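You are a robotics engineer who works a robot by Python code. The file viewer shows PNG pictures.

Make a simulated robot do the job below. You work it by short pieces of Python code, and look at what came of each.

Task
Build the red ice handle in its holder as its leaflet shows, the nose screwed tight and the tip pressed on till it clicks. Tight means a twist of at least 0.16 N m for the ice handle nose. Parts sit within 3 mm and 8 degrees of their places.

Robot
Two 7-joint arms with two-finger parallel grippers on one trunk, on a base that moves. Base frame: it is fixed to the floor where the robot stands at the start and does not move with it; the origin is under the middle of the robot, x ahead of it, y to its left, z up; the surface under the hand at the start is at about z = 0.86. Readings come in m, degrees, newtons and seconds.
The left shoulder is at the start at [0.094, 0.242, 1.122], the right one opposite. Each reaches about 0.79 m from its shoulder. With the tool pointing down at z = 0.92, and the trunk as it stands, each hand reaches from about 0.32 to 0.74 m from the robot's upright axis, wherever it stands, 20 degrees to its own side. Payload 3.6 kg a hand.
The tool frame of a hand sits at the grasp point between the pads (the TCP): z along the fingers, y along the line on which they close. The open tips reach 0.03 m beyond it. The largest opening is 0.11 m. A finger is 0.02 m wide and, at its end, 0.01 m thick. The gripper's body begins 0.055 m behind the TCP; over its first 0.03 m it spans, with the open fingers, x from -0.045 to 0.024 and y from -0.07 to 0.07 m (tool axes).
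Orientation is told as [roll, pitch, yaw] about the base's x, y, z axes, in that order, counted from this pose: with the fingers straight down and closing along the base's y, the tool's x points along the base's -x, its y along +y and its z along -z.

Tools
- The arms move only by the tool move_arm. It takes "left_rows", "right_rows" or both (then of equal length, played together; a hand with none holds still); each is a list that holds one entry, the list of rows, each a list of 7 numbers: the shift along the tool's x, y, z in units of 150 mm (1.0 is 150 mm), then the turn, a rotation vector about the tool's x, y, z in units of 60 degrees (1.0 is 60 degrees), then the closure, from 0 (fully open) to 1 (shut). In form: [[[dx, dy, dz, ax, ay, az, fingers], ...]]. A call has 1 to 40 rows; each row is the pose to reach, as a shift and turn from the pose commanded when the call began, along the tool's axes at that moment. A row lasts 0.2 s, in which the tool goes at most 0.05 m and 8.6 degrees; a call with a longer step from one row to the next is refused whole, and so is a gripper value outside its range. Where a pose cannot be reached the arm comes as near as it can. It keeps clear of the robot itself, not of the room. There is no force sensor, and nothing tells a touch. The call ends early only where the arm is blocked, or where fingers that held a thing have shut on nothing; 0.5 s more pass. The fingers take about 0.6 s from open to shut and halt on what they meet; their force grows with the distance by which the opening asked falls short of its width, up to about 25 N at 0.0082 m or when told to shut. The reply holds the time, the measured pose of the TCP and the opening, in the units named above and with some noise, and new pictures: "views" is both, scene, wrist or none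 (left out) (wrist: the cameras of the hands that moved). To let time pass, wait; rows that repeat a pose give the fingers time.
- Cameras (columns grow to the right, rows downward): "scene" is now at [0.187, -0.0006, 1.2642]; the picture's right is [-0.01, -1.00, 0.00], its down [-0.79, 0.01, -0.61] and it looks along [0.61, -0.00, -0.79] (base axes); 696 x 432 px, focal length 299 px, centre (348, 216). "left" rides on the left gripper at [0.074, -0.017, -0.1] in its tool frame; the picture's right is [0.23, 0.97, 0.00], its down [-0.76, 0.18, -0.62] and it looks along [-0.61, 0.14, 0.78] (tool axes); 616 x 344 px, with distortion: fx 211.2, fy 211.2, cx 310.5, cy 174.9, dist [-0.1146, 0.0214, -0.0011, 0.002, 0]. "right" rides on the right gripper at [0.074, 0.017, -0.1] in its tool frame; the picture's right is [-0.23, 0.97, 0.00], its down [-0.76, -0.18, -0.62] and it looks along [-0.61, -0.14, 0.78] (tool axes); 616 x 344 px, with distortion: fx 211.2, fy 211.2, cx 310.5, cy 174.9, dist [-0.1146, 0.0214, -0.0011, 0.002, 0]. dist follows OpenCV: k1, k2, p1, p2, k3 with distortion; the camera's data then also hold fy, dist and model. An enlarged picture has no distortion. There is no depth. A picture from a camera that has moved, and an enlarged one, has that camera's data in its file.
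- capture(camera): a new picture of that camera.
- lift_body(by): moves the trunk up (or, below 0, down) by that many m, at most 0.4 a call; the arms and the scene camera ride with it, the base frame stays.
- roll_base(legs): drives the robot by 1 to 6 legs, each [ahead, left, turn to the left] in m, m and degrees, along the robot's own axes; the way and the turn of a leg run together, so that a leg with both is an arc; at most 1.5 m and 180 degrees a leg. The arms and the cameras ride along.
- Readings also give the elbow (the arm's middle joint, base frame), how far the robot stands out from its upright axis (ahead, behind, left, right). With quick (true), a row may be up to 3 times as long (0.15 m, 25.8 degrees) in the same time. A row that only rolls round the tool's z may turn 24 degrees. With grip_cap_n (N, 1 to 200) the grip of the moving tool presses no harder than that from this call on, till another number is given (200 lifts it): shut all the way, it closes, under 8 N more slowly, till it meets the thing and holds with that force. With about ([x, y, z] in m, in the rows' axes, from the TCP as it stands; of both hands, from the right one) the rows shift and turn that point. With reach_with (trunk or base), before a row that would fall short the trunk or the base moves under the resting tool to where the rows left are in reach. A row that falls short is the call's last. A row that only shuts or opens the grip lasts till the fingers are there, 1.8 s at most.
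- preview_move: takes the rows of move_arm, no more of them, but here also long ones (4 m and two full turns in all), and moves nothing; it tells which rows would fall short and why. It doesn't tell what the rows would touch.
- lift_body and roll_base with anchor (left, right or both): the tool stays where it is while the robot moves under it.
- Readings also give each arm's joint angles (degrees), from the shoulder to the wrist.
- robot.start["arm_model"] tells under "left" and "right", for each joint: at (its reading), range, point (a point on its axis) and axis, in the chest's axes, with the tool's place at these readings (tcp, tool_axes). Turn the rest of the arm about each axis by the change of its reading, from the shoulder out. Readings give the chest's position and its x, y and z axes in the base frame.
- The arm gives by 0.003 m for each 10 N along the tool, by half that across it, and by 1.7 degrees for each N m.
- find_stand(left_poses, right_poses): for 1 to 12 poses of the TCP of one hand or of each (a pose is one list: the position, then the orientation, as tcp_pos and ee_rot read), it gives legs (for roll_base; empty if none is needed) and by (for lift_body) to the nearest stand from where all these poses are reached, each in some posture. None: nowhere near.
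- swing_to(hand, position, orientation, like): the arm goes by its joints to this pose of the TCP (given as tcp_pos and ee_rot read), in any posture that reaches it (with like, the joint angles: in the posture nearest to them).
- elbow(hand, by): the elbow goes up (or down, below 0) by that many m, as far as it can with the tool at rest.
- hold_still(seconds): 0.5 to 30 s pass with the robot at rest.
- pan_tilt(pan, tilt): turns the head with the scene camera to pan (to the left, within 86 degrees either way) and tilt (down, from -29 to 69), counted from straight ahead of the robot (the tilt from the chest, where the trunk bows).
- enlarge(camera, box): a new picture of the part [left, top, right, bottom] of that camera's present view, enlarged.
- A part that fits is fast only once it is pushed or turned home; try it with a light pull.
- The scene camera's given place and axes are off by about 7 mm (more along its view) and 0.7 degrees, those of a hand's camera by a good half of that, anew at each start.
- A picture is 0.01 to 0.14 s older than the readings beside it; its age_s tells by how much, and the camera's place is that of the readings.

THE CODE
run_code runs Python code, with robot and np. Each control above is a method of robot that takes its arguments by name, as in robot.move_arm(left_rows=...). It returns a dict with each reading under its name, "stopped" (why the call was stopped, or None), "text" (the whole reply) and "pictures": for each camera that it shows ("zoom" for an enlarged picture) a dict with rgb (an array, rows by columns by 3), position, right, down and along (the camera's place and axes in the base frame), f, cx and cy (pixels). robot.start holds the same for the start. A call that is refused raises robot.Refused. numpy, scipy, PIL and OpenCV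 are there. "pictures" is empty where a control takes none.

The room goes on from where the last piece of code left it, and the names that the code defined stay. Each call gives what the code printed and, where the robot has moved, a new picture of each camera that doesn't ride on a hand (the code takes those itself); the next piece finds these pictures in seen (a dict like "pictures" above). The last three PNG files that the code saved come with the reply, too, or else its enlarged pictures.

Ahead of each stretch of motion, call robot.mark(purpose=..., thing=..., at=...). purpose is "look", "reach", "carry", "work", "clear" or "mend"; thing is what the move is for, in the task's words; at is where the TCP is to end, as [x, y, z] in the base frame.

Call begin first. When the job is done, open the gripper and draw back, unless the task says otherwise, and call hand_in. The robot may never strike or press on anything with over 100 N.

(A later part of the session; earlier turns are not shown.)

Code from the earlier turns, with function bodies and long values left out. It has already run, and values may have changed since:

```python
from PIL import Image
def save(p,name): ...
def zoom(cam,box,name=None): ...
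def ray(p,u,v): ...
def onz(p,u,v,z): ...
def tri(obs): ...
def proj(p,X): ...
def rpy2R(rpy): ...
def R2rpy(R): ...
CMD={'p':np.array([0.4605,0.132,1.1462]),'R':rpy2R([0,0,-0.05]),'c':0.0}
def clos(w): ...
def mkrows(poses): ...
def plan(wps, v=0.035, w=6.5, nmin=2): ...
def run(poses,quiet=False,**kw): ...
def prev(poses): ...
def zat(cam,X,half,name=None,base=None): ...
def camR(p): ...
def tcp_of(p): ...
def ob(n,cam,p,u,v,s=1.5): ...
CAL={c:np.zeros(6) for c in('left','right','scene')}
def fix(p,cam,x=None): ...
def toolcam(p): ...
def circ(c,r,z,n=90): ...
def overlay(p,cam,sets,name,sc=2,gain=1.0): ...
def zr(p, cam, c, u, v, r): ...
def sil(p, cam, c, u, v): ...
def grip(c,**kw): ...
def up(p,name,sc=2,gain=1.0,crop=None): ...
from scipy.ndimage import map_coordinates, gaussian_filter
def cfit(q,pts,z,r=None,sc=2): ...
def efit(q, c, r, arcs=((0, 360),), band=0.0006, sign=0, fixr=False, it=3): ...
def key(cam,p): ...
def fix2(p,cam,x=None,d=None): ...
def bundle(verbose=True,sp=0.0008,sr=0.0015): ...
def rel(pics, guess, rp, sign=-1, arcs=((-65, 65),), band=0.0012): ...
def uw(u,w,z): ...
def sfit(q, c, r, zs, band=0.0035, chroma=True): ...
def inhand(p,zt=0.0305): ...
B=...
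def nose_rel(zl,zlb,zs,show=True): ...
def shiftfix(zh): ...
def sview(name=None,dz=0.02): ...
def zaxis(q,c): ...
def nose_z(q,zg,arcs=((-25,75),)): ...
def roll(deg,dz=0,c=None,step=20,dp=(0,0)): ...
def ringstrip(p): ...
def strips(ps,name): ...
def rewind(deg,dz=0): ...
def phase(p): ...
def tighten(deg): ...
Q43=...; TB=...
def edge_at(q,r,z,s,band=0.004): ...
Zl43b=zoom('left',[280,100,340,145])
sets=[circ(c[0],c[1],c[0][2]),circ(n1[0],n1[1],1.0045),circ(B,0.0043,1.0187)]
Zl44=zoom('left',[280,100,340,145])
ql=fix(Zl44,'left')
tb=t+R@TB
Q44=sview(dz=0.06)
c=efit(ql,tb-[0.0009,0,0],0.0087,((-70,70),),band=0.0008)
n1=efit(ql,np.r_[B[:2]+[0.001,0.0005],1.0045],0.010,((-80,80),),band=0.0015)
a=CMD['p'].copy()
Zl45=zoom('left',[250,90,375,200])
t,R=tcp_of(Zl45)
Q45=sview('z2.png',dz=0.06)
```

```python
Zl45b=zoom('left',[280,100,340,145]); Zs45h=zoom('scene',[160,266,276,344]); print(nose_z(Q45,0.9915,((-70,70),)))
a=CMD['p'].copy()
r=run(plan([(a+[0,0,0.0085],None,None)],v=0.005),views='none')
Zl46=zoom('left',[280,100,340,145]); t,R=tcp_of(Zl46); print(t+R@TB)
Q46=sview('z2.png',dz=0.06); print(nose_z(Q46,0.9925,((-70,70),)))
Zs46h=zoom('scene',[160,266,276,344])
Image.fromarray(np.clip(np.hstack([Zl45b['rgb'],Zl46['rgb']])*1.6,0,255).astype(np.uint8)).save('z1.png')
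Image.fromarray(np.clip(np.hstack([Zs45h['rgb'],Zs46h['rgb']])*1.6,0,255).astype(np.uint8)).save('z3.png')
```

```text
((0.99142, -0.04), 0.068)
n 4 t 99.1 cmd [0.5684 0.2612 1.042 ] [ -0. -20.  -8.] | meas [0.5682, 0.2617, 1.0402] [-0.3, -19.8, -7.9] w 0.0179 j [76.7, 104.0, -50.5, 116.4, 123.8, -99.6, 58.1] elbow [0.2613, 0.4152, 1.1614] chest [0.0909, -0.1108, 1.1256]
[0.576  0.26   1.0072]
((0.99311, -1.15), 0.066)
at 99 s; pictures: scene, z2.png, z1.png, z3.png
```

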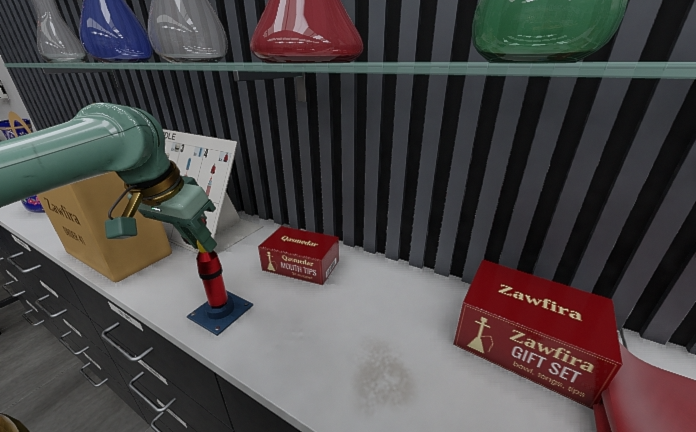

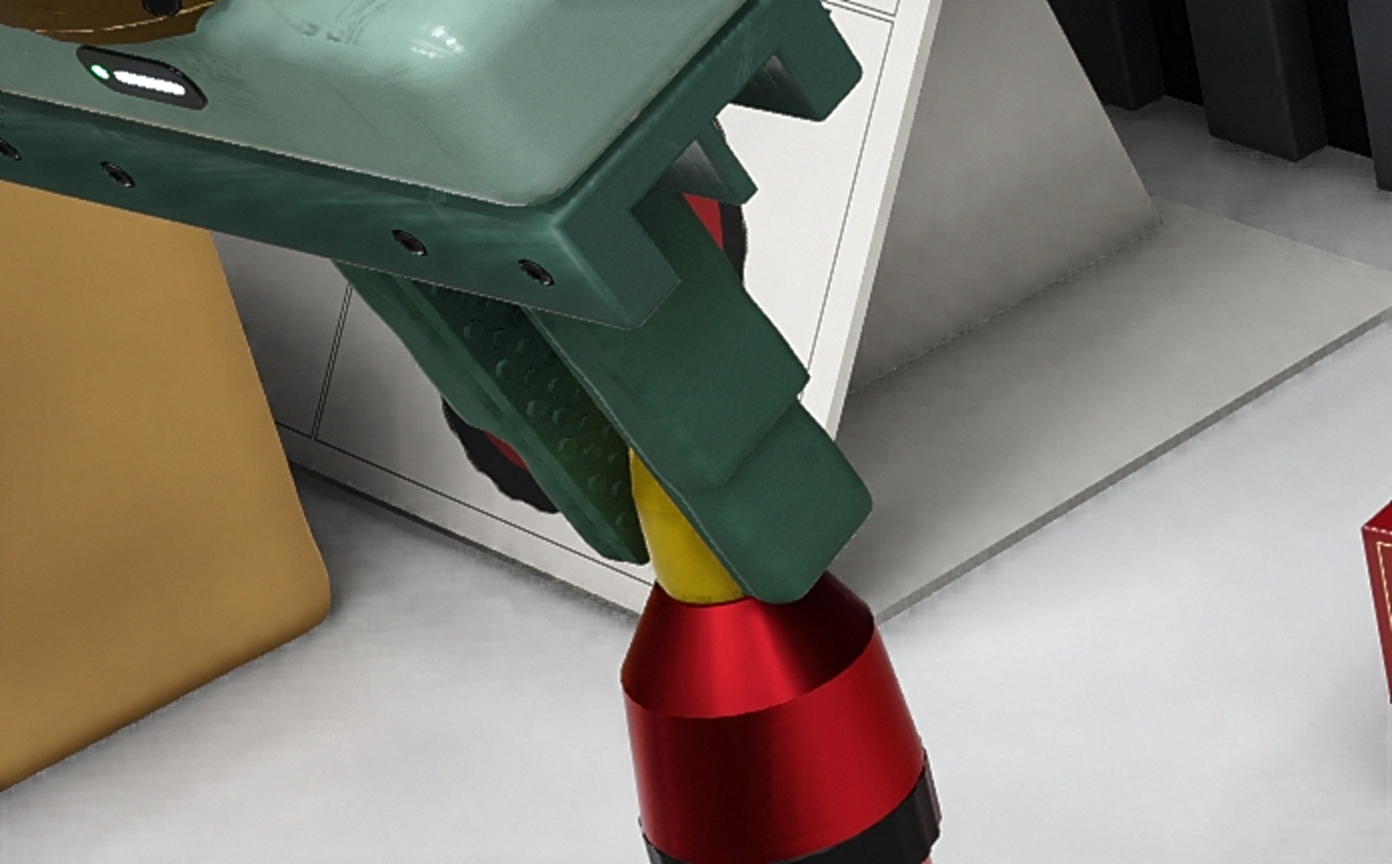

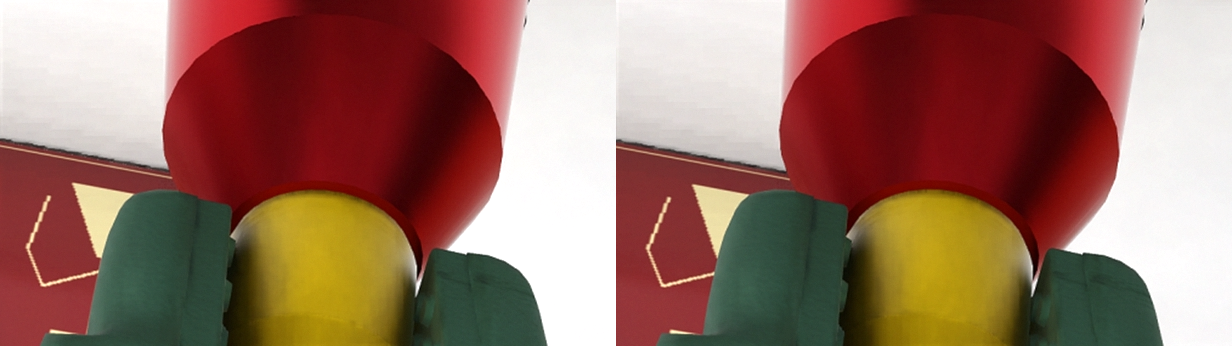

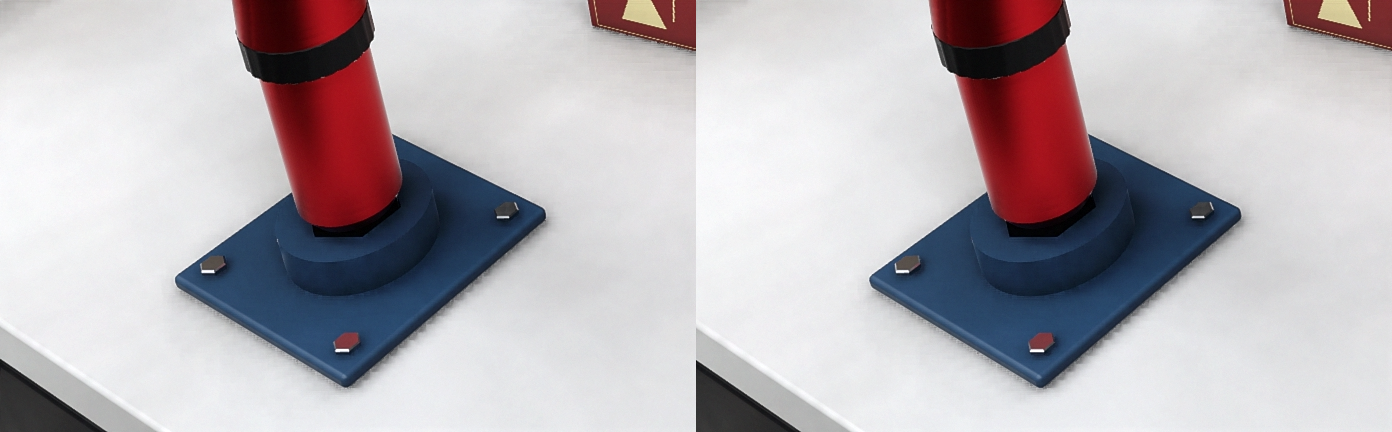

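```python
a=CMD['p'].copy(); b=a+[-0.0007,0.0005,-0.0045]
r=run([(a*0.4+b*0.6,CMD['R'],1.0),(b,CMD['R'],1.0)],views='none')
e=b+[-0.075,0.012,0.075]
robot.mark(purpose='clear',thing='ice handle',at=[float(x) for x in e])
r=grip(clos(0.06))
ps=plan([(b-0.04*CMD['R'][:,2],None,clos(0.075)),(e,[0,-10,-8],clos(0.09))],v=0.03); prev(ps)
r=run(ps,views='wrist'); save(r['pictures']['left'],'l.png')
Q47=sview(dz=0.06); print(nose_z(Q47,0.9915,((-70,70),)))
print('tip edges',[(edge_at(Q47,0.009,z,1,.002),edge_at(Q47,0.009,z,-1,.002)) for z in(1.012,1.017)],[(edge_at(Q47,0.0065,z,1,.002),edge_at(Q47,0.0065,z,-1,.002)) for z in(1.040,)])
up(zoom('scene',[130,215,300,340]),'z1.png',gain=1.4); up(Q47,'z2.png',gain=1.4)
```

```text
n 2 t 99.6 cmd [0.5677 0.2617 1.0375] [ -0. -20.  -8.] | meas [0.5672, 0.2621, 1.0392] [-0.2, -20.1, -7.8] w 0.0179 j [76.8, 104.5, -51.2, 116.7, 123.1, -98.3, 57.4] elbow [0.2568, 0.4148, 1.1633] chest [0.0904, -0.1111, 1.1258]
n 1 t 100.4 cmd [0.5677 0.2617 1.0375] [ -0. -20.  -8.] | meas [0.5677, 0.2632, 1.0372] [-0.2, -20.1, -7.8] w 0.0598 j [76.8, 104.5, -51.4, 116.8, 122.8, -98.1, 57.3] elbow [0.2568, 0.4148, 1.1633] chest [0.0909, -0.1109, 1.1257]
every row is in reach
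n 6 t 102.6 cmd [0.4927 0.2737 1.1125] [  0. -10.  -8.] | meas [0.4925, 0.2763, 1.1124] [-0.4, -10.2, -7.8] w 0.0888 j [69.5, 112.8, -32.4, 116.8, 151.8, -121.8, 67.2] elbow [0.2187, 0.4102, 1.1984] chest [0.0908, -0.1108, 1.1259]
((0.99163, 0.09), 0.071)
tip edges [(9.45, -9.45), (9.5, -9.47)] [(6.85, -7.78)]
at 103 s; pictures: scene, l.png, z1.png, z2.png
```

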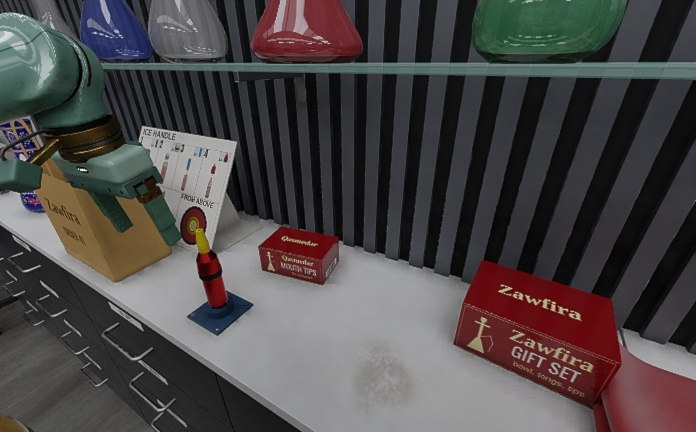

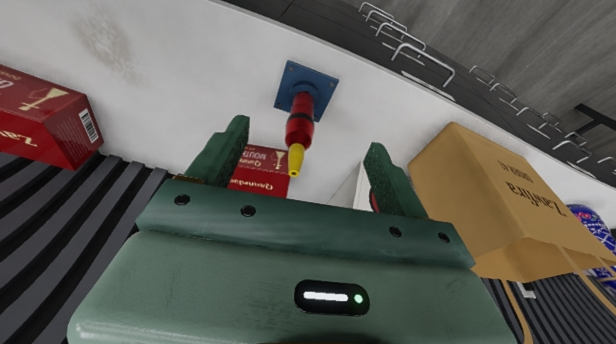

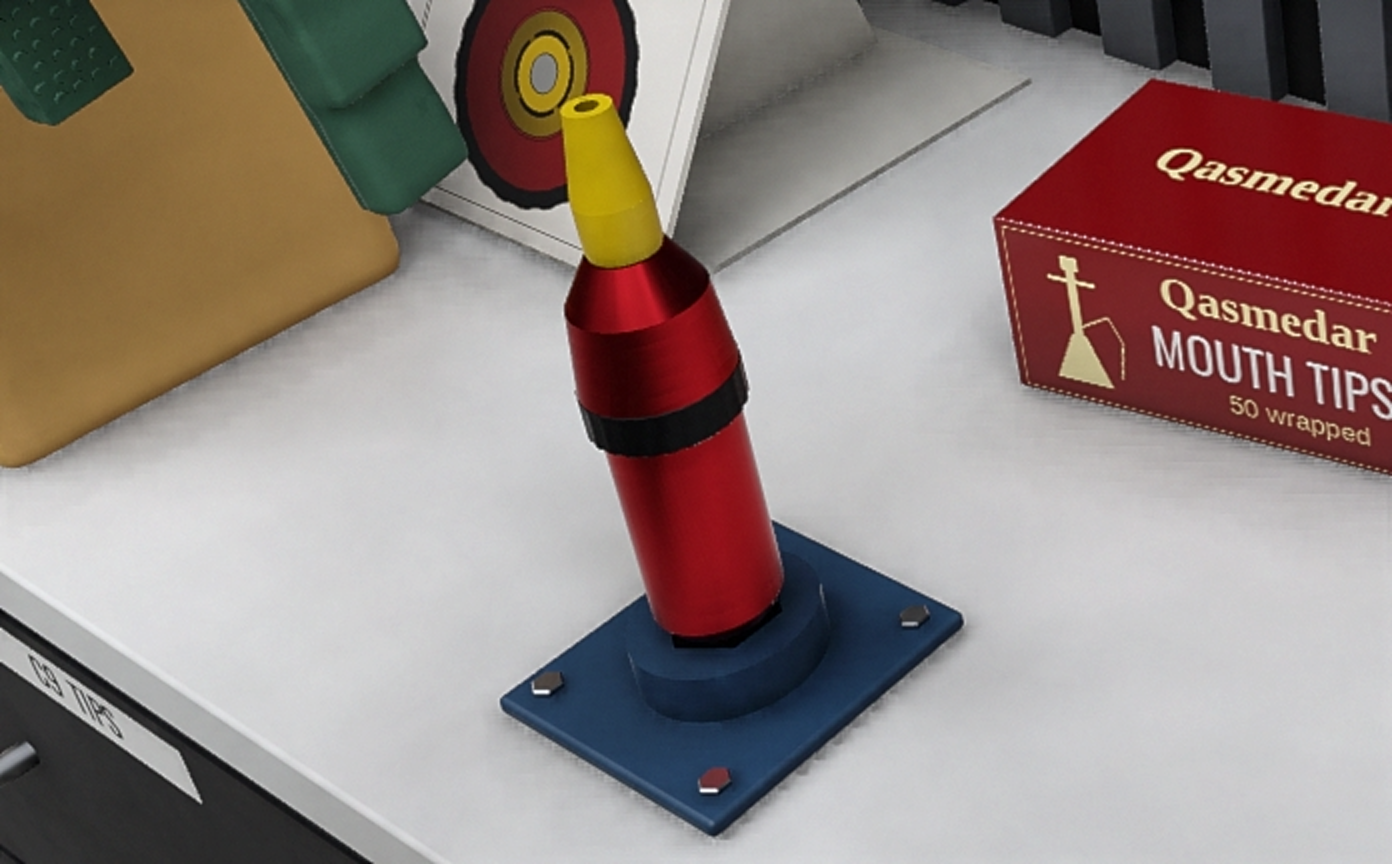

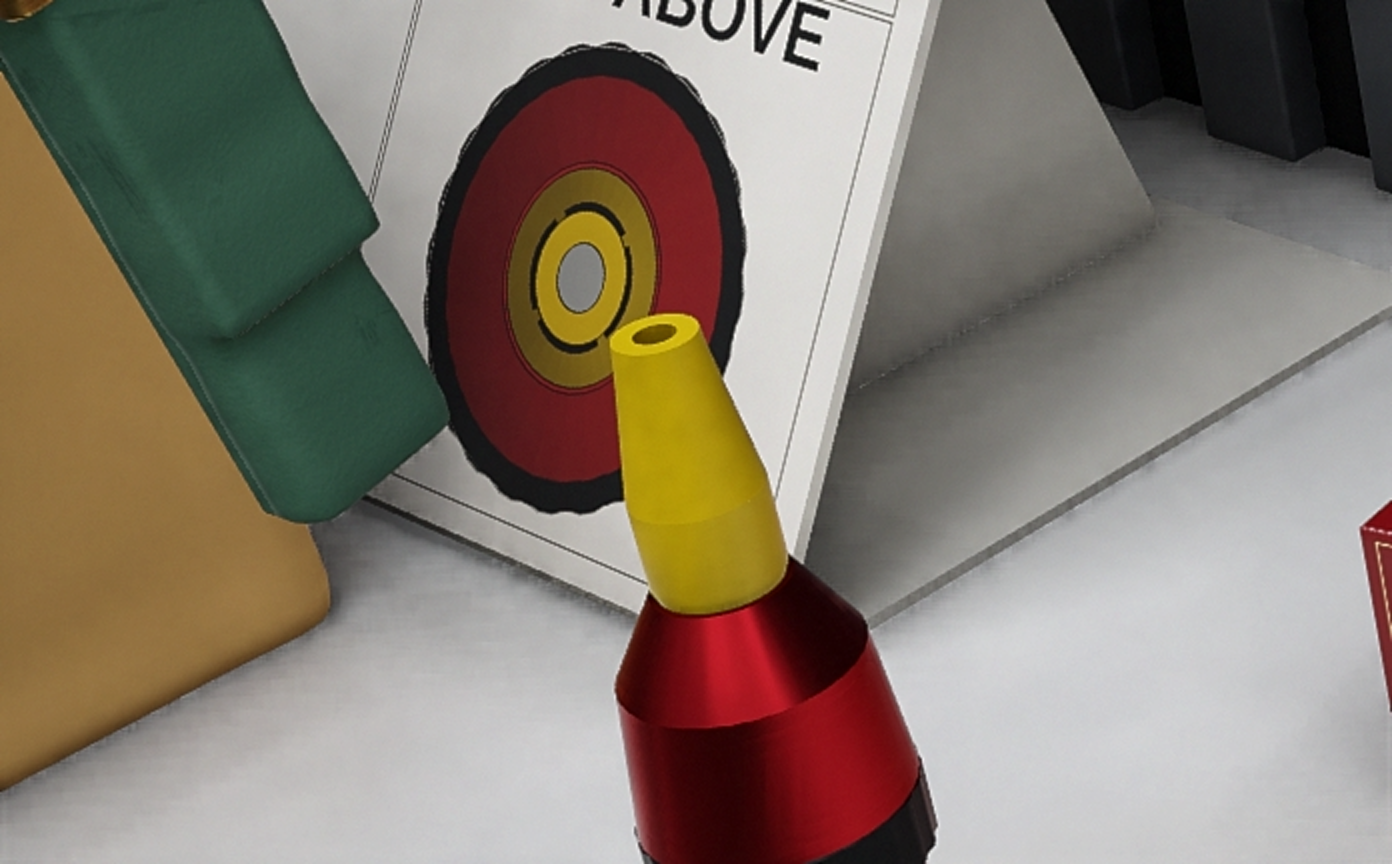

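Request:
hand_in()

```text
Handed in.
```

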